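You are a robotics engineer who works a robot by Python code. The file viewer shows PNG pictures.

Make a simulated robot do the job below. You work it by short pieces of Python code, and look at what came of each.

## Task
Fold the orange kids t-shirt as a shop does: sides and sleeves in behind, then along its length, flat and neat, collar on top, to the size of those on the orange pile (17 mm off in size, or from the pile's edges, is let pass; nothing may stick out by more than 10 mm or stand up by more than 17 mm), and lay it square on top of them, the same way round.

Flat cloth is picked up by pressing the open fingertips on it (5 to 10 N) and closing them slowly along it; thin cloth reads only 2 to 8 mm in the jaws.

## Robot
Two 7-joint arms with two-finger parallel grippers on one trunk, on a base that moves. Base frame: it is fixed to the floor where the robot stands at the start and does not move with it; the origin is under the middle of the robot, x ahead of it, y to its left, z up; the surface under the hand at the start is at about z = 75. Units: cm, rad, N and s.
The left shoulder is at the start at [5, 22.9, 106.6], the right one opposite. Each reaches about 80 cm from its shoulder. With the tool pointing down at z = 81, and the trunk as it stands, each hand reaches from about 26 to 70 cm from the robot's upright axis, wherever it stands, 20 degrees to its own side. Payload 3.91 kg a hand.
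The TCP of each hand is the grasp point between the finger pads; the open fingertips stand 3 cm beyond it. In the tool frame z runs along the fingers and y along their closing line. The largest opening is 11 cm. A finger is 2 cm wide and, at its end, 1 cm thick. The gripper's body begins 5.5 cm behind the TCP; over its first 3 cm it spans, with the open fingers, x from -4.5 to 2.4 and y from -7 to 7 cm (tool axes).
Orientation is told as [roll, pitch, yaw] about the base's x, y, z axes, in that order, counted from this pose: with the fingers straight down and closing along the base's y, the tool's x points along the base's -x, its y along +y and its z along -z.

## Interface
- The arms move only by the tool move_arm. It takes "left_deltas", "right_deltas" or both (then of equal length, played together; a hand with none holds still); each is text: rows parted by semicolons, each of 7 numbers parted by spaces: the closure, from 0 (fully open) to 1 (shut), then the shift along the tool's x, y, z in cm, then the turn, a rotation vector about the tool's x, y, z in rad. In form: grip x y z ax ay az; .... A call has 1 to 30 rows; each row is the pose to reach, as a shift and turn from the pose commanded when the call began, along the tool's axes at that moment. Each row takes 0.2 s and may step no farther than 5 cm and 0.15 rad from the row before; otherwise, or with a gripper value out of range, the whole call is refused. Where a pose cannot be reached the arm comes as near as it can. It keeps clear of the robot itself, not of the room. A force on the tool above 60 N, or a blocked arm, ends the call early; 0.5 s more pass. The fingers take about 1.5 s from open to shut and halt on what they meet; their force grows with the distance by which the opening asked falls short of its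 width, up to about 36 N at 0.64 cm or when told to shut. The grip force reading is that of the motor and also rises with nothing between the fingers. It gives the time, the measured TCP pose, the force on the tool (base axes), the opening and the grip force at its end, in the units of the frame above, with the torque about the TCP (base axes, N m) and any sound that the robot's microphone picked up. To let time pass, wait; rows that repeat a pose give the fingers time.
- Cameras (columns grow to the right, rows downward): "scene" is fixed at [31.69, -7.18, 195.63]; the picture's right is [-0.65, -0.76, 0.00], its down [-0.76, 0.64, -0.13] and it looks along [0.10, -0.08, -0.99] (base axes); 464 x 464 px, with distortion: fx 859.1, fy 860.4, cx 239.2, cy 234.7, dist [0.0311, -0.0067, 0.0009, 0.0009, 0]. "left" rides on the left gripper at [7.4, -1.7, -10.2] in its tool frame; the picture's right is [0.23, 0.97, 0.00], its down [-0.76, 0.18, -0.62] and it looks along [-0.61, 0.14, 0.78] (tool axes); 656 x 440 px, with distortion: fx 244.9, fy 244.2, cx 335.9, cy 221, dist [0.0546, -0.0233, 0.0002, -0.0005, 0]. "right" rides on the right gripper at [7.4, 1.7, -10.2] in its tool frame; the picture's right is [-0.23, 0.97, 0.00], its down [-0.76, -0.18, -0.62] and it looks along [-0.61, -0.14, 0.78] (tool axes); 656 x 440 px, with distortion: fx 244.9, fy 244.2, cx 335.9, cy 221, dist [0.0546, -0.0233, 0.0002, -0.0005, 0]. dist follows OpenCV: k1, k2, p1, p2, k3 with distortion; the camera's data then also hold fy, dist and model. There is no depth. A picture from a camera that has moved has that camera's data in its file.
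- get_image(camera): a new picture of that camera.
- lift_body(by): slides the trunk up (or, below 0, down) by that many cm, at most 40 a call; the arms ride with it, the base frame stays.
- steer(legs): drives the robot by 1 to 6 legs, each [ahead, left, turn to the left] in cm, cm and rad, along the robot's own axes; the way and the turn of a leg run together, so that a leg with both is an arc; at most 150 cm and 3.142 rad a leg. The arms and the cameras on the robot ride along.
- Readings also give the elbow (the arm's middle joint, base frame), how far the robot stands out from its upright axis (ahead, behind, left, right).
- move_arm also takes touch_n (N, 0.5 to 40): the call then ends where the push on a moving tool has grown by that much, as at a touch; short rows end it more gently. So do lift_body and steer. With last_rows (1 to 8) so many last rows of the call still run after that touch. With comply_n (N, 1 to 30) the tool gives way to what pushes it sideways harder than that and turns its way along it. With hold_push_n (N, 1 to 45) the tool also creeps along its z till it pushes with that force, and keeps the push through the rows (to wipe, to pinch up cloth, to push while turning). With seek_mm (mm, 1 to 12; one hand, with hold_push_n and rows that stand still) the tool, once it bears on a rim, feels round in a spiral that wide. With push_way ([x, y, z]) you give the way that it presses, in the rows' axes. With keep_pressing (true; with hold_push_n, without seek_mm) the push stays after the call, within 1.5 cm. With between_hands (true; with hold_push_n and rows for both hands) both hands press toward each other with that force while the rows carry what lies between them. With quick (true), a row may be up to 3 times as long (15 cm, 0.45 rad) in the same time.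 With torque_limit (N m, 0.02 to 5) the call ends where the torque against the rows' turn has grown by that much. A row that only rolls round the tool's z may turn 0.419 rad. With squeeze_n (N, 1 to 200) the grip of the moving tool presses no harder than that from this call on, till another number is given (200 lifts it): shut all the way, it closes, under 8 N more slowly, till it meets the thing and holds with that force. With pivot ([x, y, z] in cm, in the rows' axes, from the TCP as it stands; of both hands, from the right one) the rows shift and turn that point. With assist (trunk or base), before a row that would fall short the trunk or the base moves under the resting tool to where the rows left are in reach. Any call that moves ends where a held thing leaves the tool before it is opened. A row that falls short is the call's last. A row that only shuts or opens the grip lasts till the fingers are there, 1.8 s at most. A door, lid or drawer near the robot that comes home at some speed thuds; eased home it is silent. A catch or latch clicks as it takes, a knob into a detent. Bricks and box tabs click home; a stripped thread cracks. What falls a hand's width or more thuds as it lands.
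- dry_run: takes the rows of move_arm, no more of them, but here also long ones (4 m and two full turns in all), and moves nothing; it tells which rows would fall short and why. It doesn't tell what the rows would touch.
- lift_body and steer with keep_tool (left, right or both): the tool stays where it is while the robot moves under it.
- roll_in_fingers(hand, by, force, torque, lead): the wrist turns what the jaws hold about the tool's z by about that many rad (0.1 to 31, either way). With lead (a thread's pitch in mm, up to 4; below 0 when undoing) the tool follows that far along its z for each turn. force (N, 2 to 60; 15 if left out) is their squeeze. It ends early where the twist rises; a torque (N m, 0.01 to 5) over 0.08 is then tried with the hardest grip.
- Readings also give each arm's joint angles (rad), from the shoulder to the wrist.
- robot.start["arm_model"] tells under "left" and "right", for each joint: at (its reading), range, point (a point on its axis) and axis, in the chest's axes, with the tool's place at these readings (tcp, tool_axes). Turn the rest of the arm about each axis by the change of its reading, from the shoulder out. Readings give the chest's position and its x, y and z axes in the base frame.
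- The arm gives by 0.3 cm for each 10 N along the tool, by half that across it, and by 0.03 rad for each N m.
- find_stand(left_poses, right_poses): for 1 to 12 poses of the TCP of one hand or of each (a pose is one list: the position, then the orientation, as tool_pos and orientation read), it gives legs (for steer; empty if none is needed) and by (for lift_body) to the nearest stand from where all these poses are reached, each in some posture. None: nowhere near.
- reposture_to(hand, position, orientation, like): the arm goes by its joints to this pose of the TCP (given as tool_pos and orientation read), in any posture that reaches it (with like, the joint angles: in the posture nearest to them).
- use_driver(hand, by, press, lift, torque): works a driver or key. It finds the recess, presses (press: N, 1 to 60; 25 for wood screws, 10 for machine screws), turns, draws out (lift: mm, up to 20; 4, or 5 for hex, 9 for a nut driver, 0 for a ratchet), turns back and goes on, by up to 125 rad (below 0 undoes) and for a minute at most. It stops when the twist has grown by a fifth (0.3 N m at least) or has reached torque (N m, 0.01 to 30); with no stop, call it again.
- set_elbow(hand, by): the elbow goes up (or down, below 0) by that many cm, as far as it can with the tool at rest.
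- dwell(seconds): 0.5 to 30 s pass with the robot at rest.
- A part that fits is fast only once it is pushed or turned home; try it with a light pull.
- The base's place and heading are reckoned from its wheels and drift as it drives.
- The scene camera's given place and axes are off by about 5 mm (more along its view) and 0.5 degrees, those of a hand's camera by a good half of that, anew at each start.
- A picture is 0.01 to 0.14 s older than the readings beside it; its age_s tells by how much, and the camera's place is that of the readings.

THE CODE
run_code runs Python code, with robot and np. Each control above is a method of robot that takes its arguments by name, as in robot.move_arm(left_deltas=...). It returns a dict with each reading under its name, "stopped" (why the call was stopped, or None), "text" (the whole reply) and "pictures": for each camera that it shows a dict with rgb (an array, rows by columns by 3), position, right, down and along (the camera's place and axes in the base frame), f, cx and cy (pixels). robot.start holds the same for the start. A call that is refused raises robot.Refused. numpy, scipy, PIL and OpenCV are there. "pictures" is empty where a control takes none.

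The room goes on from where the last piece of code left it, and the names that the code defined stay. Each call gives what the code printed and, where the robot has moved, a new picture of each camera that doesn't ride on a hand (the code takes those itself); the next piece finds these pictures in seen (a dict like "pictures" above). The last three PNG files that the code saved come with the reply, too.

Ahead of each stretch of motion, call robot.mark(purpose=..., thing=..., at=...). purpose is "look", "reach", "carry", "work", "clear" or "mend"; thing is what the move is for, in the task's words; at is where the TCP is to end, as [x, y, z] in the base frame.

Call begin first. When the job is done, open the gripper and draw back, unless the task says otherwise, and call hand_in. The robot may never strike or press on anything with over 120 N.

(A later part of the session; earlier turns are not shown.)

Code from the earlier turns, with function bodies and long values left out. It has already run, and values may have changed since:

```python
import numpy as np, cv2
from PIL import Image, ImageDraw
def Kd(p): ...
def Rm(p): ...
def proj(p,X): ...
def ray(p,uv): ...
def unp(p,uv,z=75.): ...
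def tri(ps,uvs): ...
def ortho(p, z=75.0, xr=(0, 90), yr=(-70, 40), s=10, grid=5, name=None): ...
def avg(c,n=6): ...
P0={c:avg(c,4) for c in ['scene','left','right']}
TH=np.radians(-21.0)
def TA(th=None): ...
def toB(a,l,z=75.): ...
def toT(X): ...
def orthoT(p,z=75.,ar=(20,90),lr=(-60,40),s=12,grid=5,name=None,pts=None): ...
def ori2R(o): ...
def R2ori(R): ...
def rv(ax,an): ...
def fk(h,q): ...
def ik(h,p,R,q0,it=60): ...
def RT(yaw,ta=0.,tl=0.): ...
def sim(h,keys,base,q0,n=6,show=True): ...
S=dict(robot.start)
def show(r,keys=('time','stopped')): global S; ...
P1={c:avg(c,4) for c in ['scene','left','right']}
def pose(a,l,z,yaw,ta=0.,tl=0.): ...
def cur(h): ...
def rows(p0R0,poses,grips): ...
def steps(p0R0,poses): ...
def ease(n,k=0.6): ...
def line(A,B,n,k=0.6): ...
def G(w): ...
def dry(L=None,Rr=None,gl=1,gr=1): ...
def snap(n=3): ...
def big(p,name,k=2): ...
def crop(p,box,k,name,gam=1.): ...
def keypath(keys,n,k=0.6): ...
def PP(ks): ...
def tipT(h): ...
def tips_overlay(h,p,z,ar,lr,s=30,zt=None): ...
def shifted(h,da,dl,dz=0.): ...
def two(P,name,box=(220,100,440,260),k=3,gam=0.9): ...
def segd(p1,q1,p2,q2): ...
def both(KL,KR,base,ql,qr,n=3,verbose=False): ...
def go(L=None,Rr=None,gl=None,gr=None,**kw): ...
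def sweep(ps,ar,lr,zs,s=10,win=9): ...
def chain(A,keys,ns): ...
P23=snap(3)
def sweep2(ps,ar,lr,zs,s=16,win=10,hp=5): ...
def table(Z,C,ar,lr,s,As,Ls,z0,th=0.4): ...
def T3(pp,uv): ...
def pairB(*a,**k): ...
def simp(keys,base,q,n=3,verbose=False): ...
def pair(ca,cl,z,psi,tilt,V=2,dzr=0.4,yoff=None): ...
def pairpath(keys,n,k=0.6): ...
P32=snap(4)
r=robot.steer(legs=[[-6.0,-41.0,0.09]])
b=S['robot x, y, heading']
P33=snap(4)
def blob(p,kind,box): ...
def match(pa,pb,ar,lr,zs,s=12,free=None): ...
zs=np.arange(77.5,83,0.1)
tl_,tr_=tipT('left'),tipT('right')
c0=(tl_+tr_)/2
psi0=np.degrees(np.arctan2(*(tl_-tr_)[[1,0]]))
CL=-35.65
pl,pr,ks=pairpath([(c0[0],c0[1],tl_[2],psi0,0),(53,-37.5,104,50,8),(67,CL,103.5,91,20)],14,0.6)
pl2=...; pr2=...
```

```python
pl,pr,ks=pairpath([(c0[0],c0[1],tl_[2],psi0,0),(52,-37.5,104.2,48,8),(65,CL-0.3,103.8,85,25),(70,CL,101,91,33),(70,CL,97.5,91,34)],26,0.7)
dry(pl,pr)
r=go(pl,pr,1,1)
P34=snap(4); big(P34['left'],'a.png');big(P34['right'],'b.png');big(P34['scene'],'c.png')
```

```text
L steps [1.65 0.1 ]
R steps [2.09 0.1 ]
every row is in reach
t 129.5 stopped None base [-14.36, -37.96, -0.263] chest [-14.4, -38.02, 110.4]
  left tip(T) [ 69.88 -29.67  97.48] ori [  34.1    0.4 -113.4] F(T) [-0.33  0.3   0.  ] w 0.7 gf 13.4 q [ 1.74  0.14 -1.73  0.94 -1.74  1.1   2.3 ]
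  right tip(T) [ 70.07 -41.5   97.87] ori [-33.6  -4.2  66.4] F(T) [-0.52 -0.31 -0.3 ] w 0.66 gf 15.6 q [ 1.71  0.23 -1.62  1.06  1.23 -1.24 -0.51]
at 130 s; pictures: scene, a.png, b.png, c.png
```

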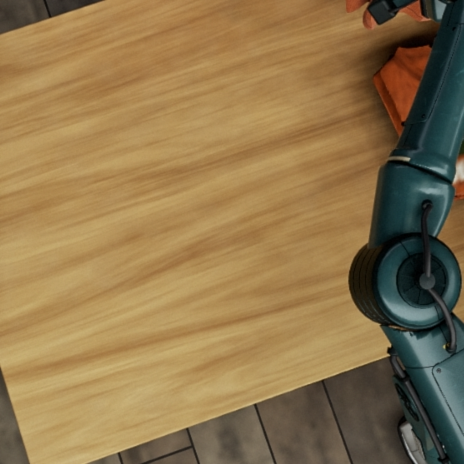

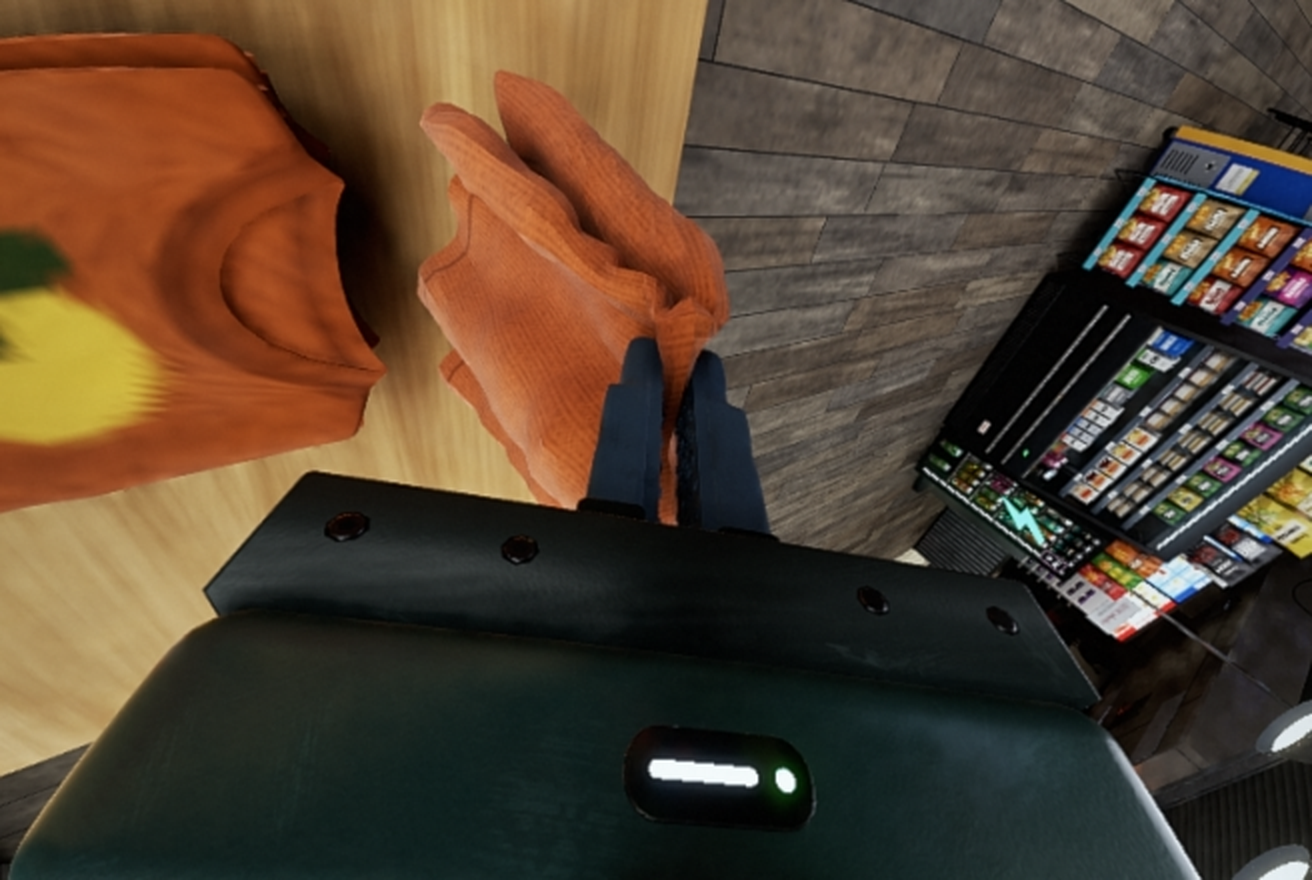

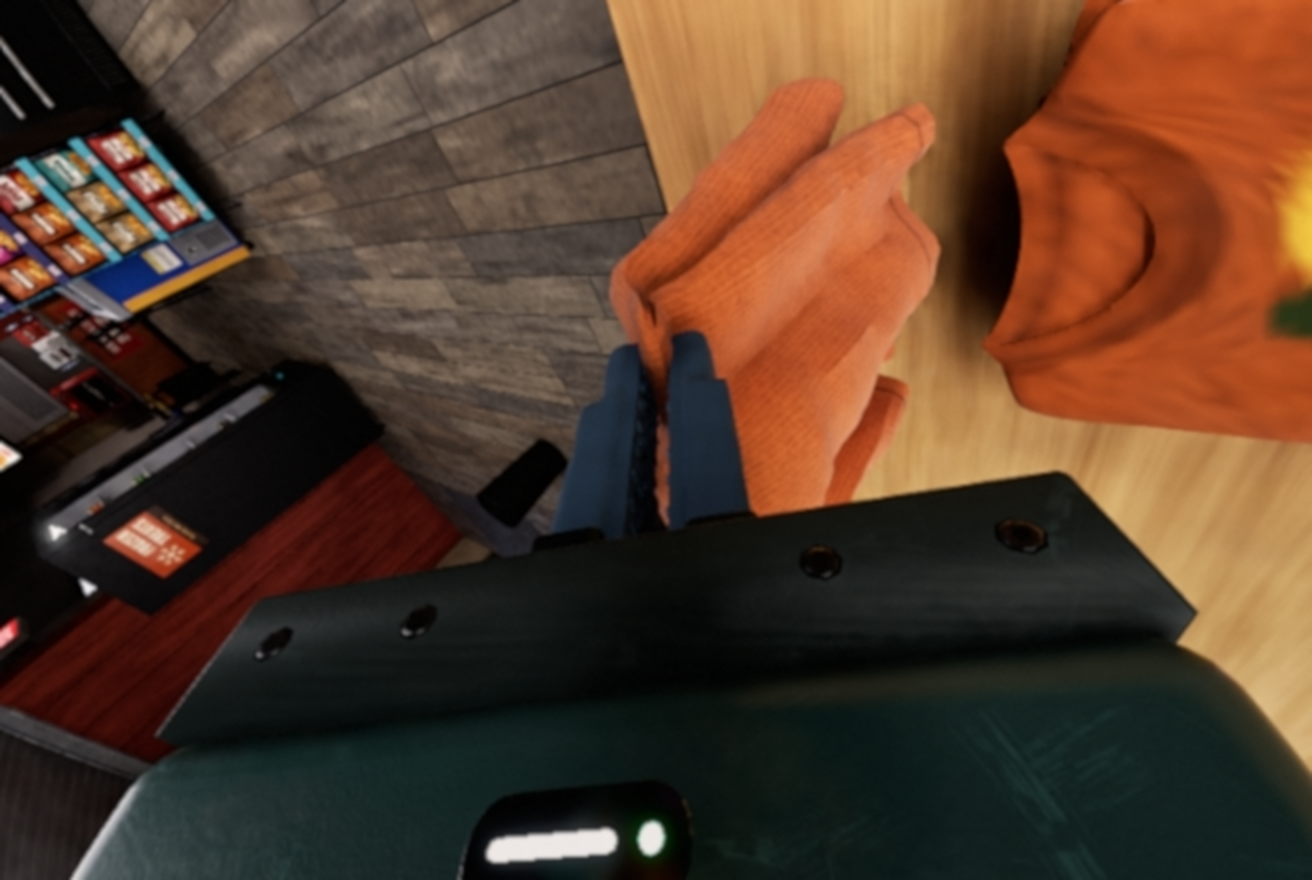

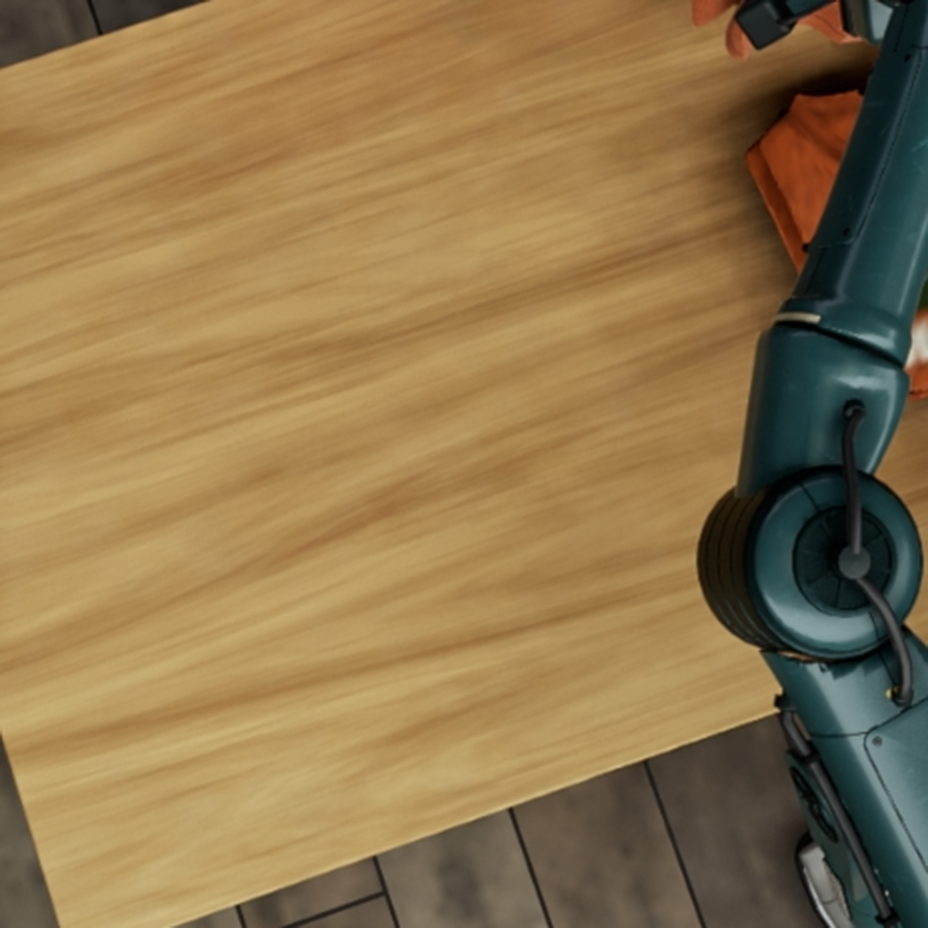

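```python
print(tipT('left'),tipT('right'))
P35=snap(3)
big(P35['scene'],'s.png'); big(P35['left'],'l.png'); big(P35['right'],'r.png')
```

```text
[ 69.88 -29.67  97.48] [ 70.07 -41.5   97.87]
at 130 s; pictures: s.png, l.png, r.png
```

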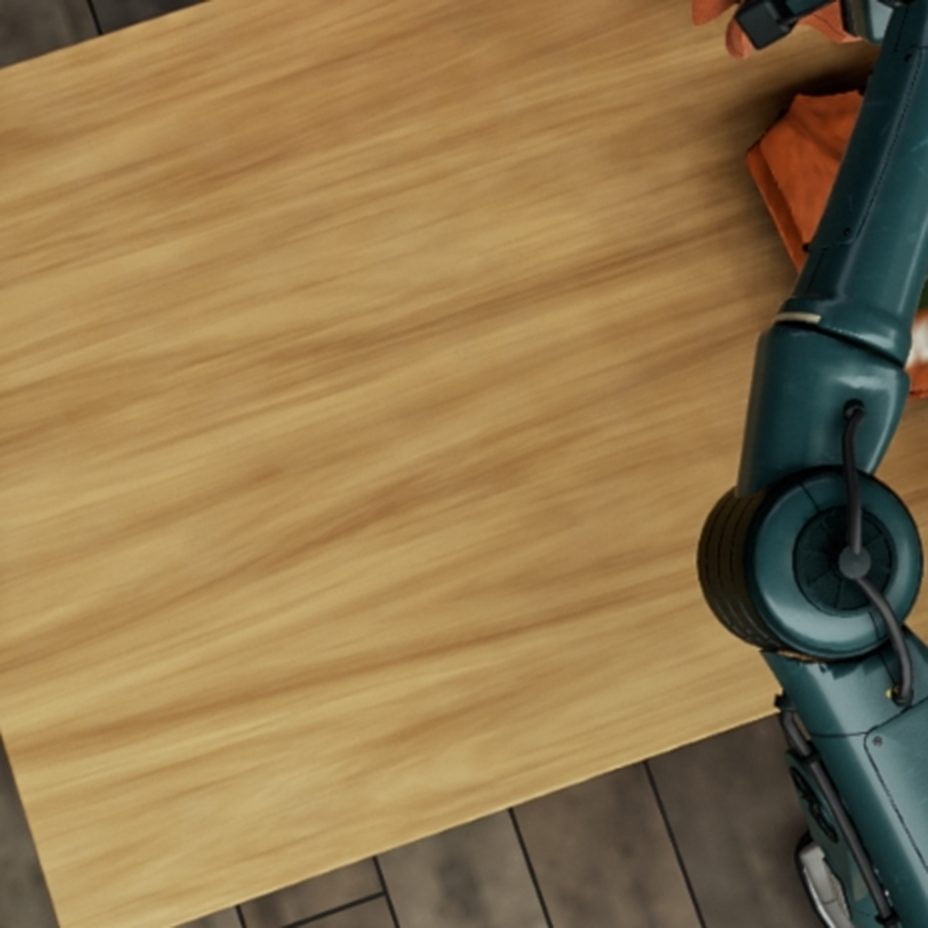

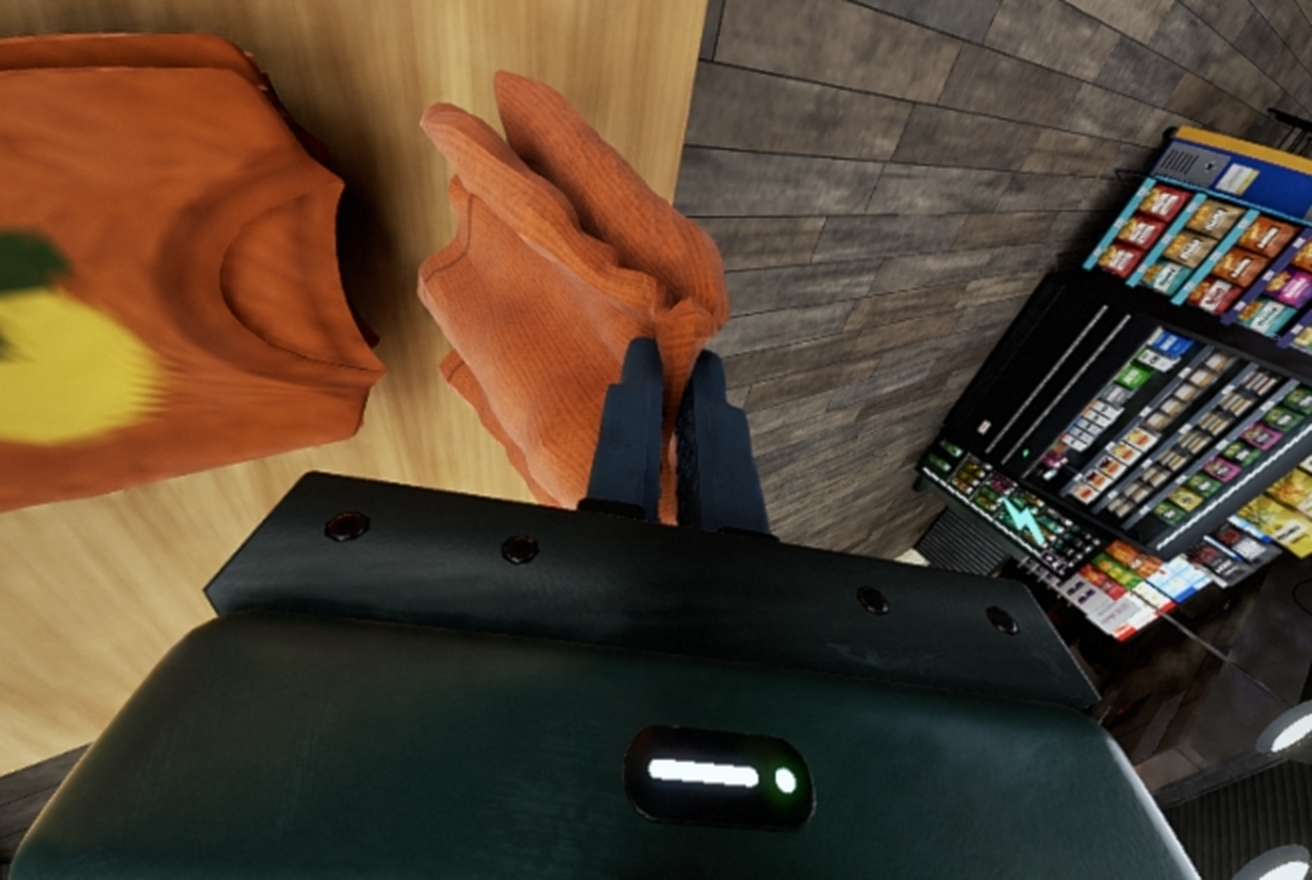

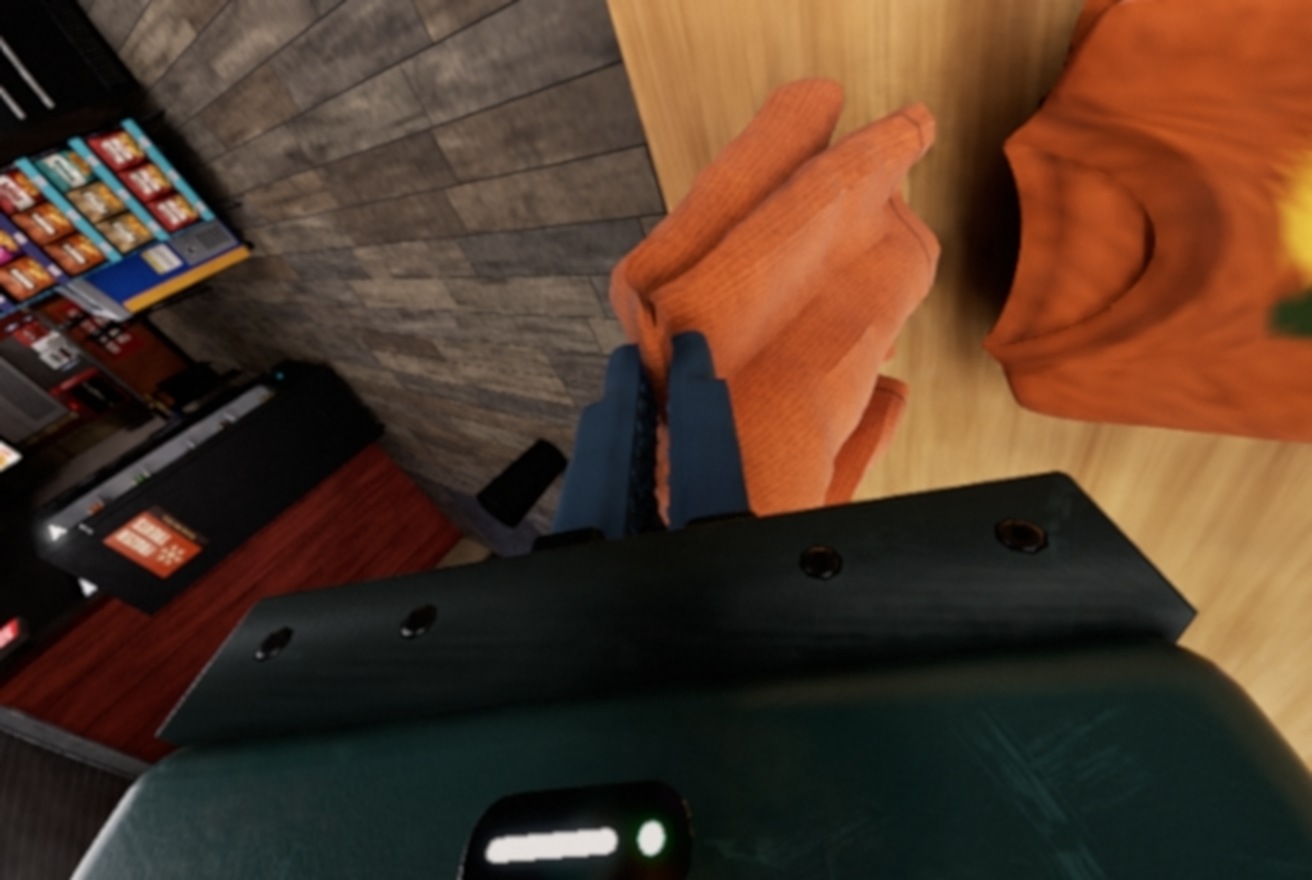

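```python
pp=[P35['left'],P35['right']]
for n,uv in dict(hemL=[(422,120),(905,385)],hemR=[(442,368),(930,112)],mid=[(420,280),(938,250)],tipL=[(343,183),(986,346)],tipR=[(385,372),(1006,146)],shL=[(262,75),(1018,402)],shR=[(360,432),(1112,4)]).items():
    print(n,T3(pp,uv))
crop(P35['left'],(190,20,380,260),5,'l.png',0.9); crop(P35['right'],(290,20,490,260),5,'r.png',0.9)
print(S['text'] if isinstance(S,dict) and 'text' in S else '')
```

```text
hemL (array([ 67.84, -27.25,  79.9 ]), 0.31)
hemR (array([ 67.63, -41.86,  77.24]), 0.08)
mid (array([ 66.87, -35.34,  78.12]), 0.05)
tipL (array([ 64.04, -30.11,  79.42]), 0.0)
tipR (array([ 64.15, -40.36,  79.11]), 0.06)
shL (array([ 62.14, -26.38,  79.57]), 0.0)
shR (array([ 61.77, -44.54,  78.91]), 0.37)
time: 129.5
left_tool_pos: [53.06, -52.09, 99.96]
left_orientation: [0.595, 0.007, -1.979]
left_contact_force: [-0.2, 0.4, 0.0]
left_ft_torque: [0.0, 0.03, -0.04]
left_gripper_width: 0.7
left_grasp_force: 13.4
left_joint angles: [1.744, 0.138, -1.73, 0.935, -1.744, 1.103, 2.302]
left_elbow: [26.5, -23.0, 115.39]
right_tool_pos: [48.95, -63.36, 100.36]
right_orientation: [-0.587, -0.073, 1.159]
right_contact_force: [-0.6, -0.1, -0.3]
right_ft_torque: [0.03, -0.05, -0.01]
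right_gripper_width: 0.66
right_grasp_force: 15.6
right_joint angles: [1.707, 0.234, -1.621, 1.058, 1.232, -1.243, -0.51]
right_elbow: [12.4, -74.41, 114.39]
left joints allow a turn about the tool's z of: [5.236, -0.698]
right joints allow a turn about the tool's z of: [3.665, -2.443]
trunk travel left (down, up): [-32.4, 17.9]
robot x, y, heading: [-14.36, -37.96, -0.263]
stands out: [72.0, 30.0, 32.0, 34.0]
chest position: [-14.4, -38.02, 110.4]
chest axes: [[0.9654, -0.2606, 0.0], [0.2606, 0.9654, 0.0], [0.0, 0.0, 1.0]]
at 130 s; pictures: l.png, r.png
```

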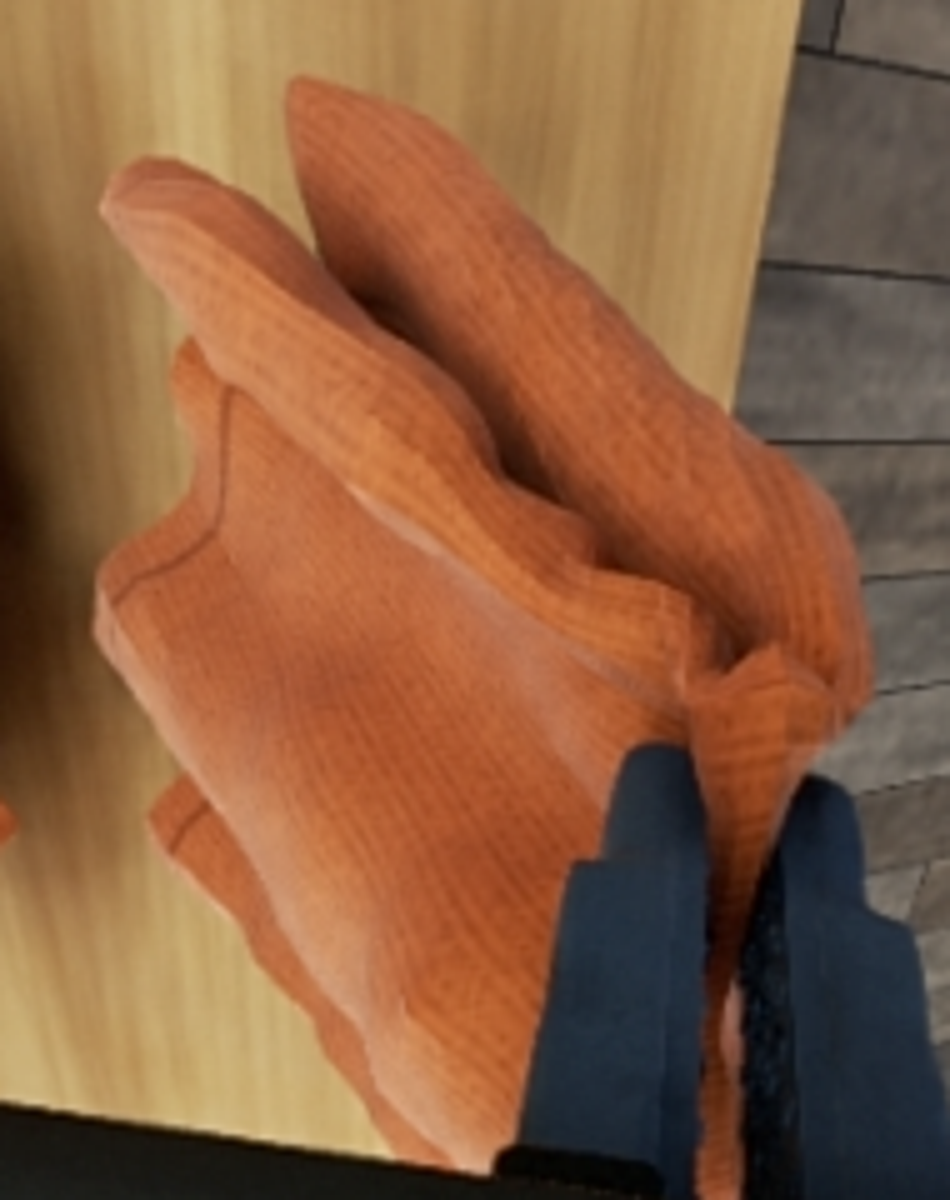

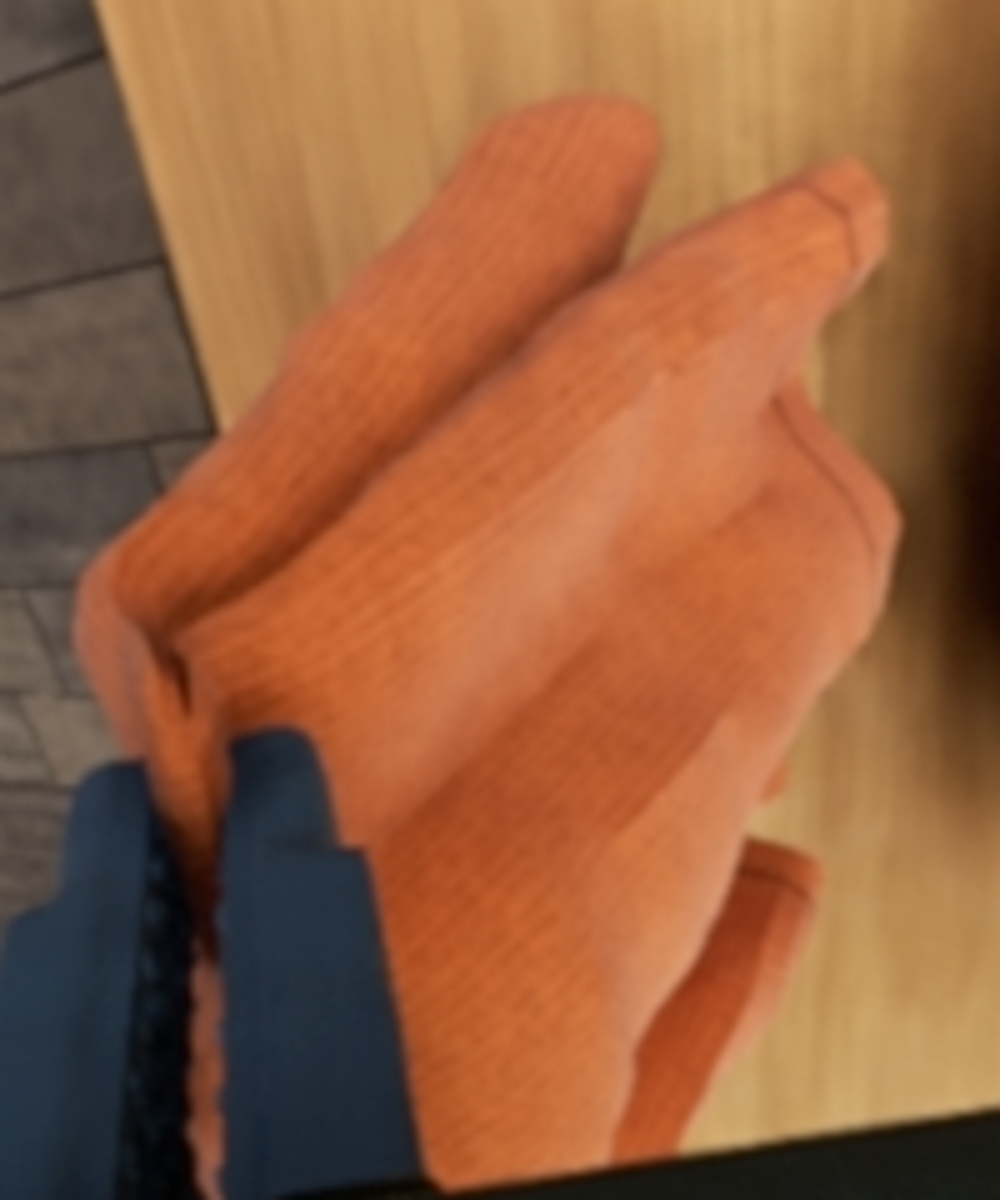

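```python
keys=[(70,CL,97.5,91,34),(66,CL,96.6,91,34),(62,CL,95.8,91,34),(57,CL,94.1,91,35),(52,CL,90.8,91,35),(47.8,CL,86.6,91,35),(44.8,CL,83.2,91,35)]
pl,pr,ks=pairpath(keys,22,0.6)
print(np.round(ks,1))
dry(pl,pr,1,1)
```

```text
[[ 69.4 -35.6  97.4  91.   34. ]
 [ 68.6 -35.6  97.2  91.   34. ]
 [ 67.6 -35.6  97.   91.   34. ]
 [ 66.5 -35.6  96.7  91.   34. ]
 [ 65.2 -35.6  96.4  91.   34. ]
 [ 63.8 -35.6  96.2  91.   34. ]
 [ 62.2 -35.6  95.9  91.   34. ]
 [ 60.6 -35.6  95.4  91.   34.2]
 [ 59.  -35.6  94.9  91.   34.6]
 [ 57.3 -35.6  94.2  91.   35. ]
 [ 55.7 -35.6  93.4  91.   35. ]
 [ 54.1 -35.6  92.4  91.   35. ]
 [ 52.7 -35.6  91.3  91.   35. ]
 [ 51.3 -35.6  90.2  91.   35. ]
 [ 50.1 -35.6  89.1  91.   35. ]
 [ 49.1 -35.6  87.9  91.   35. ]
 [ 48.1 -35.6  86.9  91.   35. ]
 [ 47.2 -35.6  85.9  91.   35. ]
 [ 46.4 -35.6  85.1  91.   35. ]
 [ 45.7 -35.6  84.3  91.   35. ]
 [ 45.2 -35.6  83.7  91.   35. ]
 [ 44.8 -35.6  83.2  91.   35. ]]
L steps [1.84 0.01]
R steps [1.84 0.01]
every row is in reach
at 130 s; pictures: scene
```

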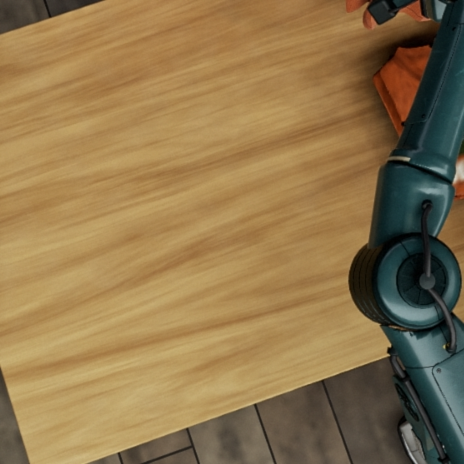

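```python
robot.mark(purpose='carry',thing='orange kids t-shirt onto the orange pile',at=[float(x) for x in pl[-1][0]])
keys1=[(70,CL,97.5,91,34),(66,CL,96.6,91,34),(62,CL,95.8,91,34),(57,CL,94.1,91,35),(53.5,CL,91.9,91,35)]
pl,pr,ks=pairpath(keys1,13,0.6)
r=go(pl,pr,1,1)
P36=snap(3)
big(P36['scene'],'s.png'); big(P36['left'],'l.png'); big(P36['right'],'r.png')
```

```text
t 133.4 stopped None base [-14.36, -37.96, -0.263] chest [-14.39, -38.02, 110.4]
  left tip(T) [ 53.42 -29.57  91.91] ori [  34.9    0.3 -113.5] F(T) [-0.05  0.41 -0.4 ] w 0.7 gf 14.0 q [ 1.79  0.48 -1.84  1.85 -2.04  1.18  2.95]
  right tip(T) [ 53.58 -41.6   92.26] ori [-34.8  -4.5  66.2] F(T) [-0.35  0.08 -0.3 ] w 0.66 gf 15.8 q [ 1.7   0.46 -1.72  1.88  1.03 -1.4   0.1 ]
at 134 s; pictures: scene, s.png, l.png, r.png
```

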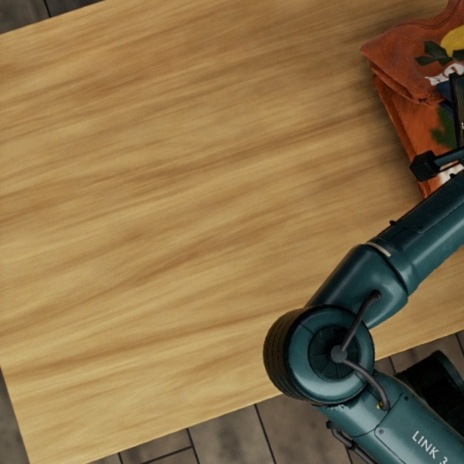

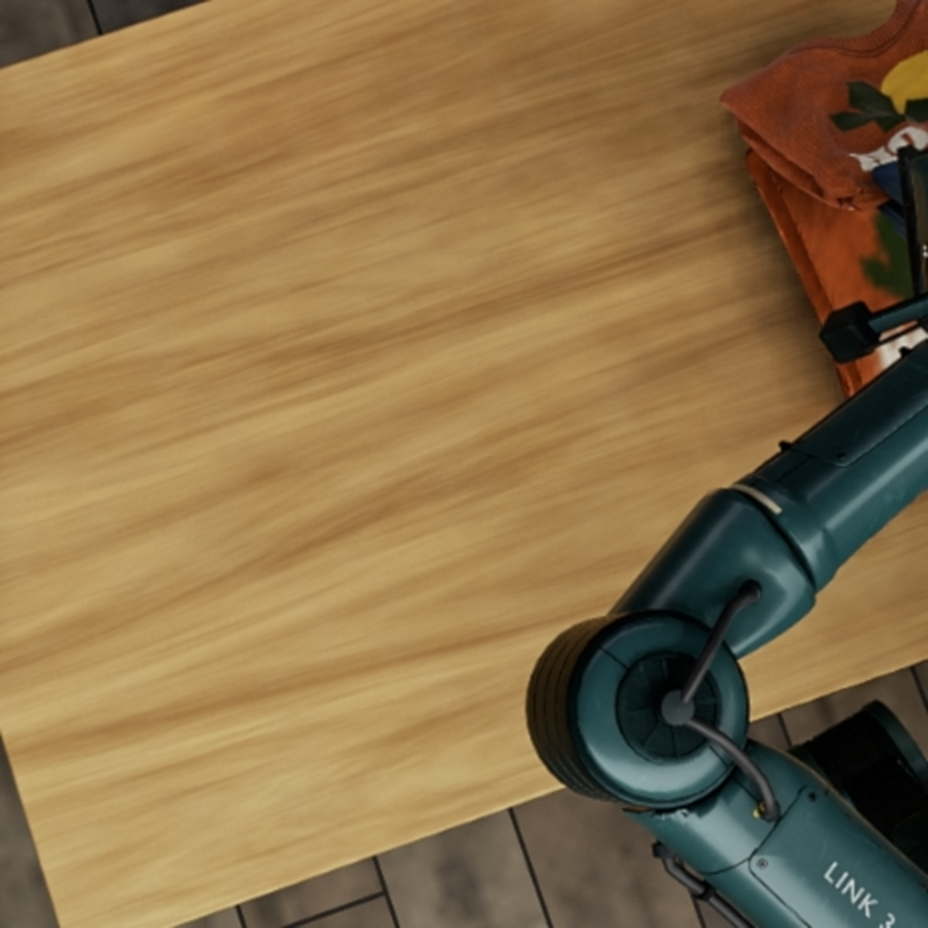

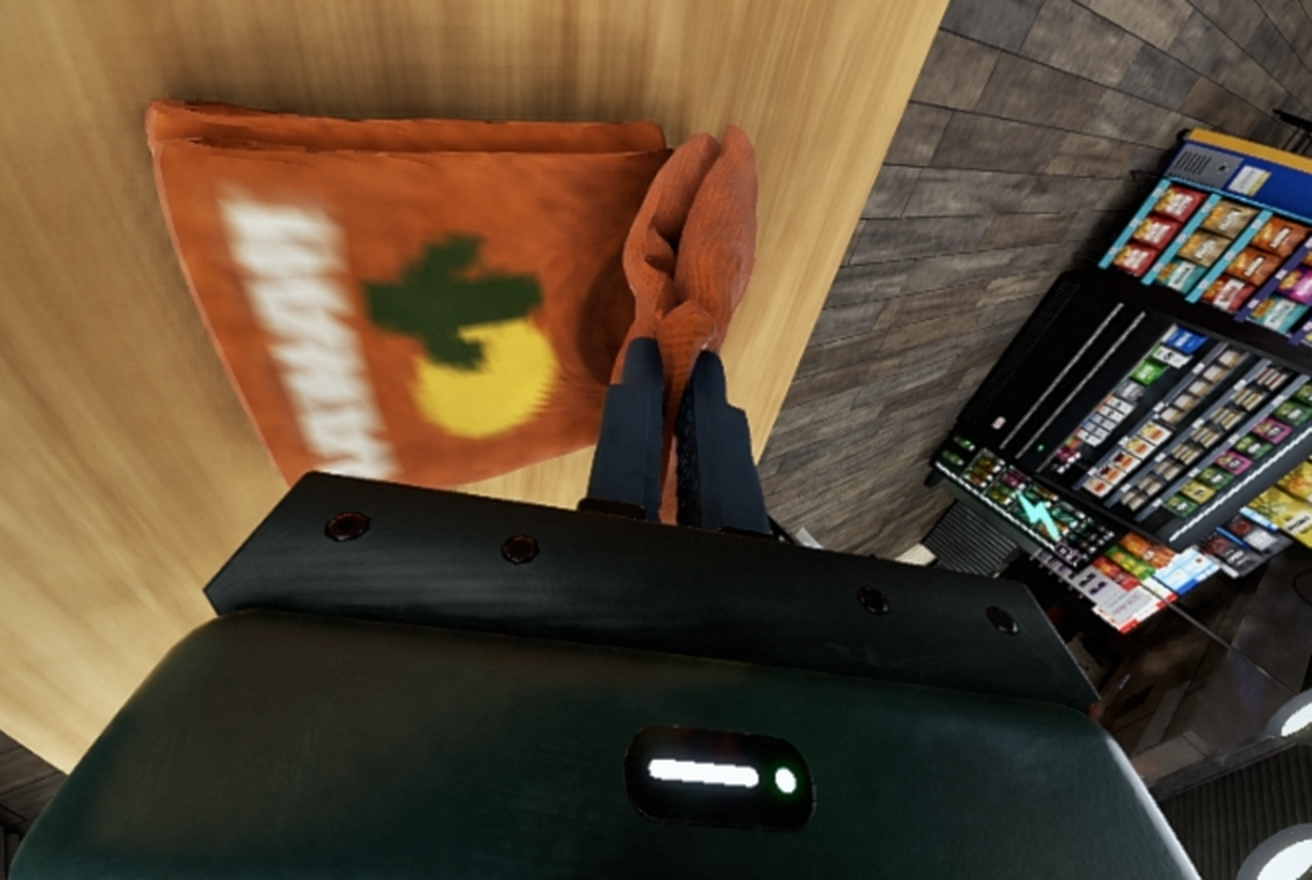

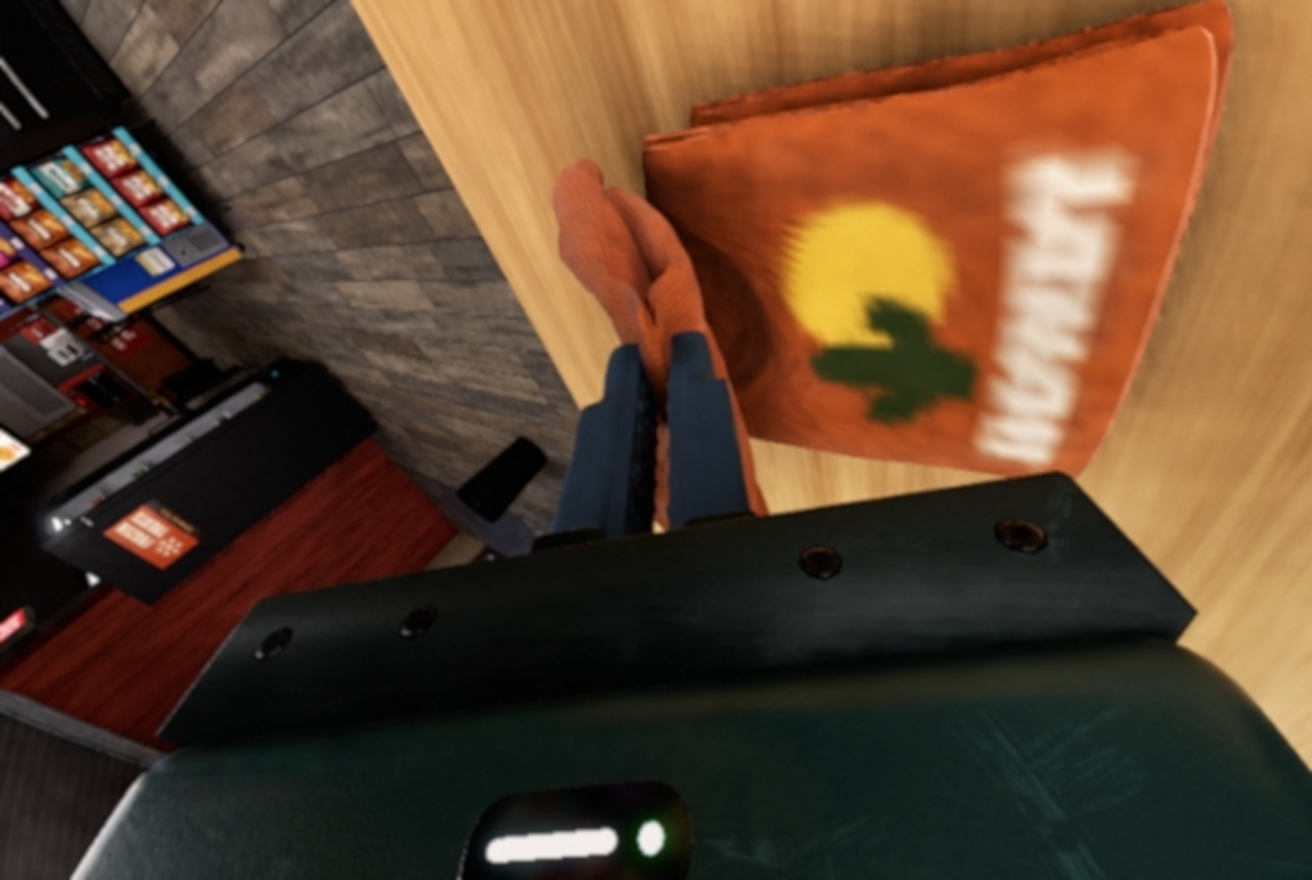

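```python
print('left shoulder',T3([P36['left'],P36['scene']],[(733,125),(720,98)]))
print('pile near-left top',T3([P36['left'],P36['right']],[(158,142),(1078,476)]))
for z in (79,80,81,82,83):
    print(z,'Rsh',toT(unp(P36['right'],(580/2,160/2),z)).round(2),'Lsh',toT(unp(P36['left'],(733/2,125/2),z)).round(2),
      'pile R far',toT(unp(P36['right'],(646/2,145/2),z)).round(2),'pile L far',toT(unp(P36['left'],(668/2,150/2),z)).round(2),
      'pile R near',toT(unp(P36['right'],(1208/2,28/2),z)).round(2),'pile L near',toT(unp(P36['left'],(158/2,142/2),z)).round(2))
a=orthoT(P36['left'],80.0,(35,72),(-52,-20),22); b=orthoT(P36['right'],80.5,(35,72),(-52,-20),22)
Image.fromarray(np.hstack([a,b])).save('o.png')
crop(P36['scene'],(330,0,464,200),5,'s.png',0.8)
```

```text
left shoulder (array([ 65.4 , -25.08,  78.8 ]), 0.03)
pile near-left top (array([ 42.86, -27.3 ,  80.02]), 0.12)
79 Rsh [[ 68.   -44.89  79.  ]] Lsh [[ 65.24 -25.09  79.  ]] pile R far [[ 63.04 -44.85  79.  ]] pile L far [[ 61.4  -26.45  79.  ]] pile R near [[ 42.83 -44.43  79.  ]] pile L near [[ 42.64 -27.55  79.  ]]
80 Rsh [[ 66.94 -45.08  80.  ]] Lsh [[ 64.34 -24.95  80.  ]] pile R far [[ 62.2  -45.05  80.  ]] pile L far [[ 60.67 -26.25  80.  ]] pile R near [[ 42.9  -44.64  80.  ]] pile L near [[ 42.73 -27.3   80.  ]]
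81 Rsh [[ 65.89 -45.28  81.  ]] Lsh [[ 63.45 -24.81  81.  ]] pile R far [[ 61.37 -45.24  81.  ]] pile L far [[ 59.94 -26.05  81.  ]] pile R near [[ 42.96 -44.86  81.  ]] pile L near [[ 42.83 -27.05  81.  ]]
82 Rsh [[ 64.83 -45.47  82.  ]] Lsh [[ 62.56 -24.67  82.  ]] pile R far [[ 60.54 -45.44  82.  ]] pile L far [[ 59.22 -25.85  82.  ]] pile R near [[ 43.02 -45.07  82.  ]] pile L near [[ 42.92 -26.81  82.  ]]
83 Rsh [[ 63.78 -45.67  83.  ]] Lsh [[ 61.66 -24.53  83.  ]] pile R far [[ 59.7  -45.64  83.  ]] pile L far [[ 58.49 -25.65  83.  ]] pile R near [[ 43.09 -45.29  83.  ]] pile L near [[ 43.02 -26.56  83.  ]]
at 134 s; pictures: o.png, s.png
```

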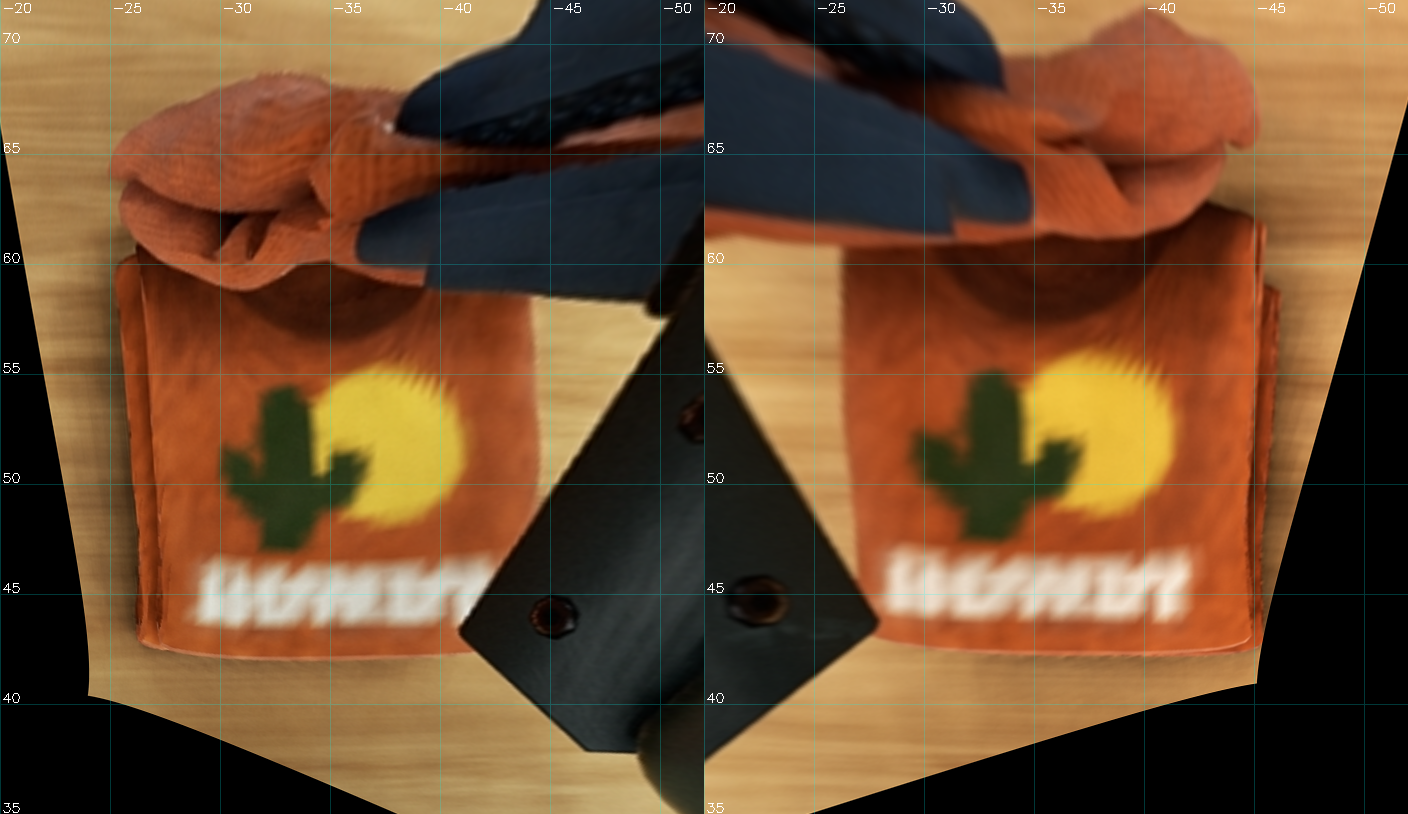

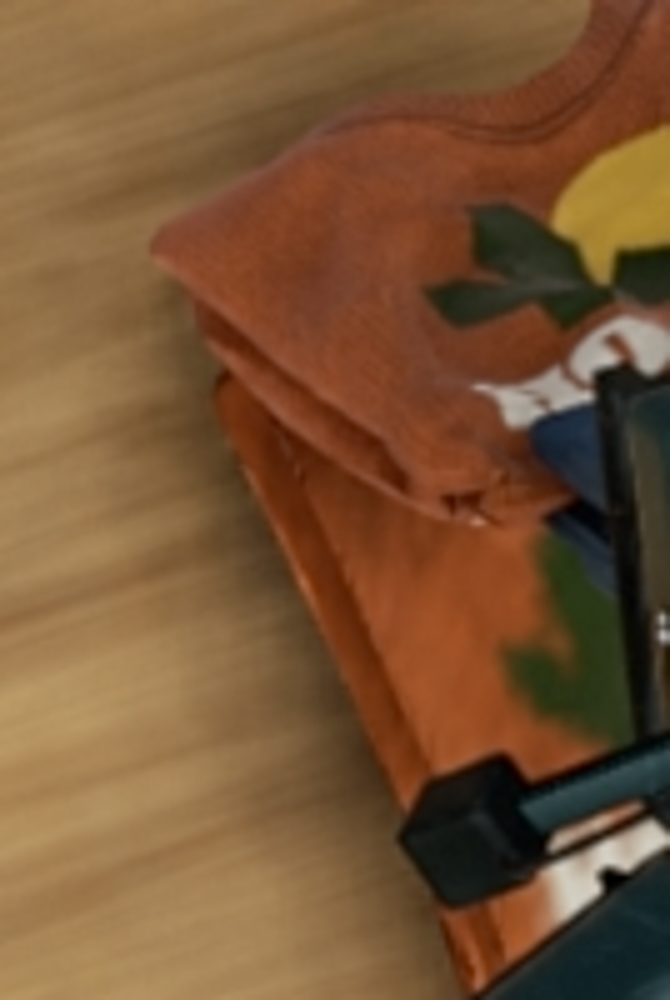

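```python
CL2=-36.2
keys2=[(53.5,CL,91.9,91,35),(50.5,-36.0,89.2,91,35),(47.8,CL2,86.2,91,35),(45.4,CL2,83.0,91,35)]
pl,pr,ks=pairpath(keys2,11,0.6)
robot.mark(purpose='carry',thing='orange kids t-shirt onto the orange pile',at=[float(x) for x in pl[-1][0]])
r=go(pl,pr,1,1)
P37=snap(3)
big(P37['scene'],'s.png'); big(P37['left'],'l.png'); big(P37['right'],'r.png')
```

```text
t 136.8 stopped None base [-14.36, -37.96, -0.263] chest [-14.38, -38.02, 110.52]
  left tip(T) [ 45.3  -30.2   83.04] ori [  35.3    0.5 -113.6] F(T) [-0.14  0.37  0.  ] w 0.7 gf 14.4 q [ 1.26  0.55 -1.58  2.11 -2.5   1.48  3.01]
  right tip(T) [ 45.52 -42.13  83.4 ] ori [-35.1  -4.4  66.7] F(T) [-0.15 -0.17  0.2 ] w 0.66 gf 15.1 q [ 1.54  0.45 -1.86  2.11  0.77 -1.46  0.4 ]
at 138 s; pictures: scene, s.png, l.png, r.png
```

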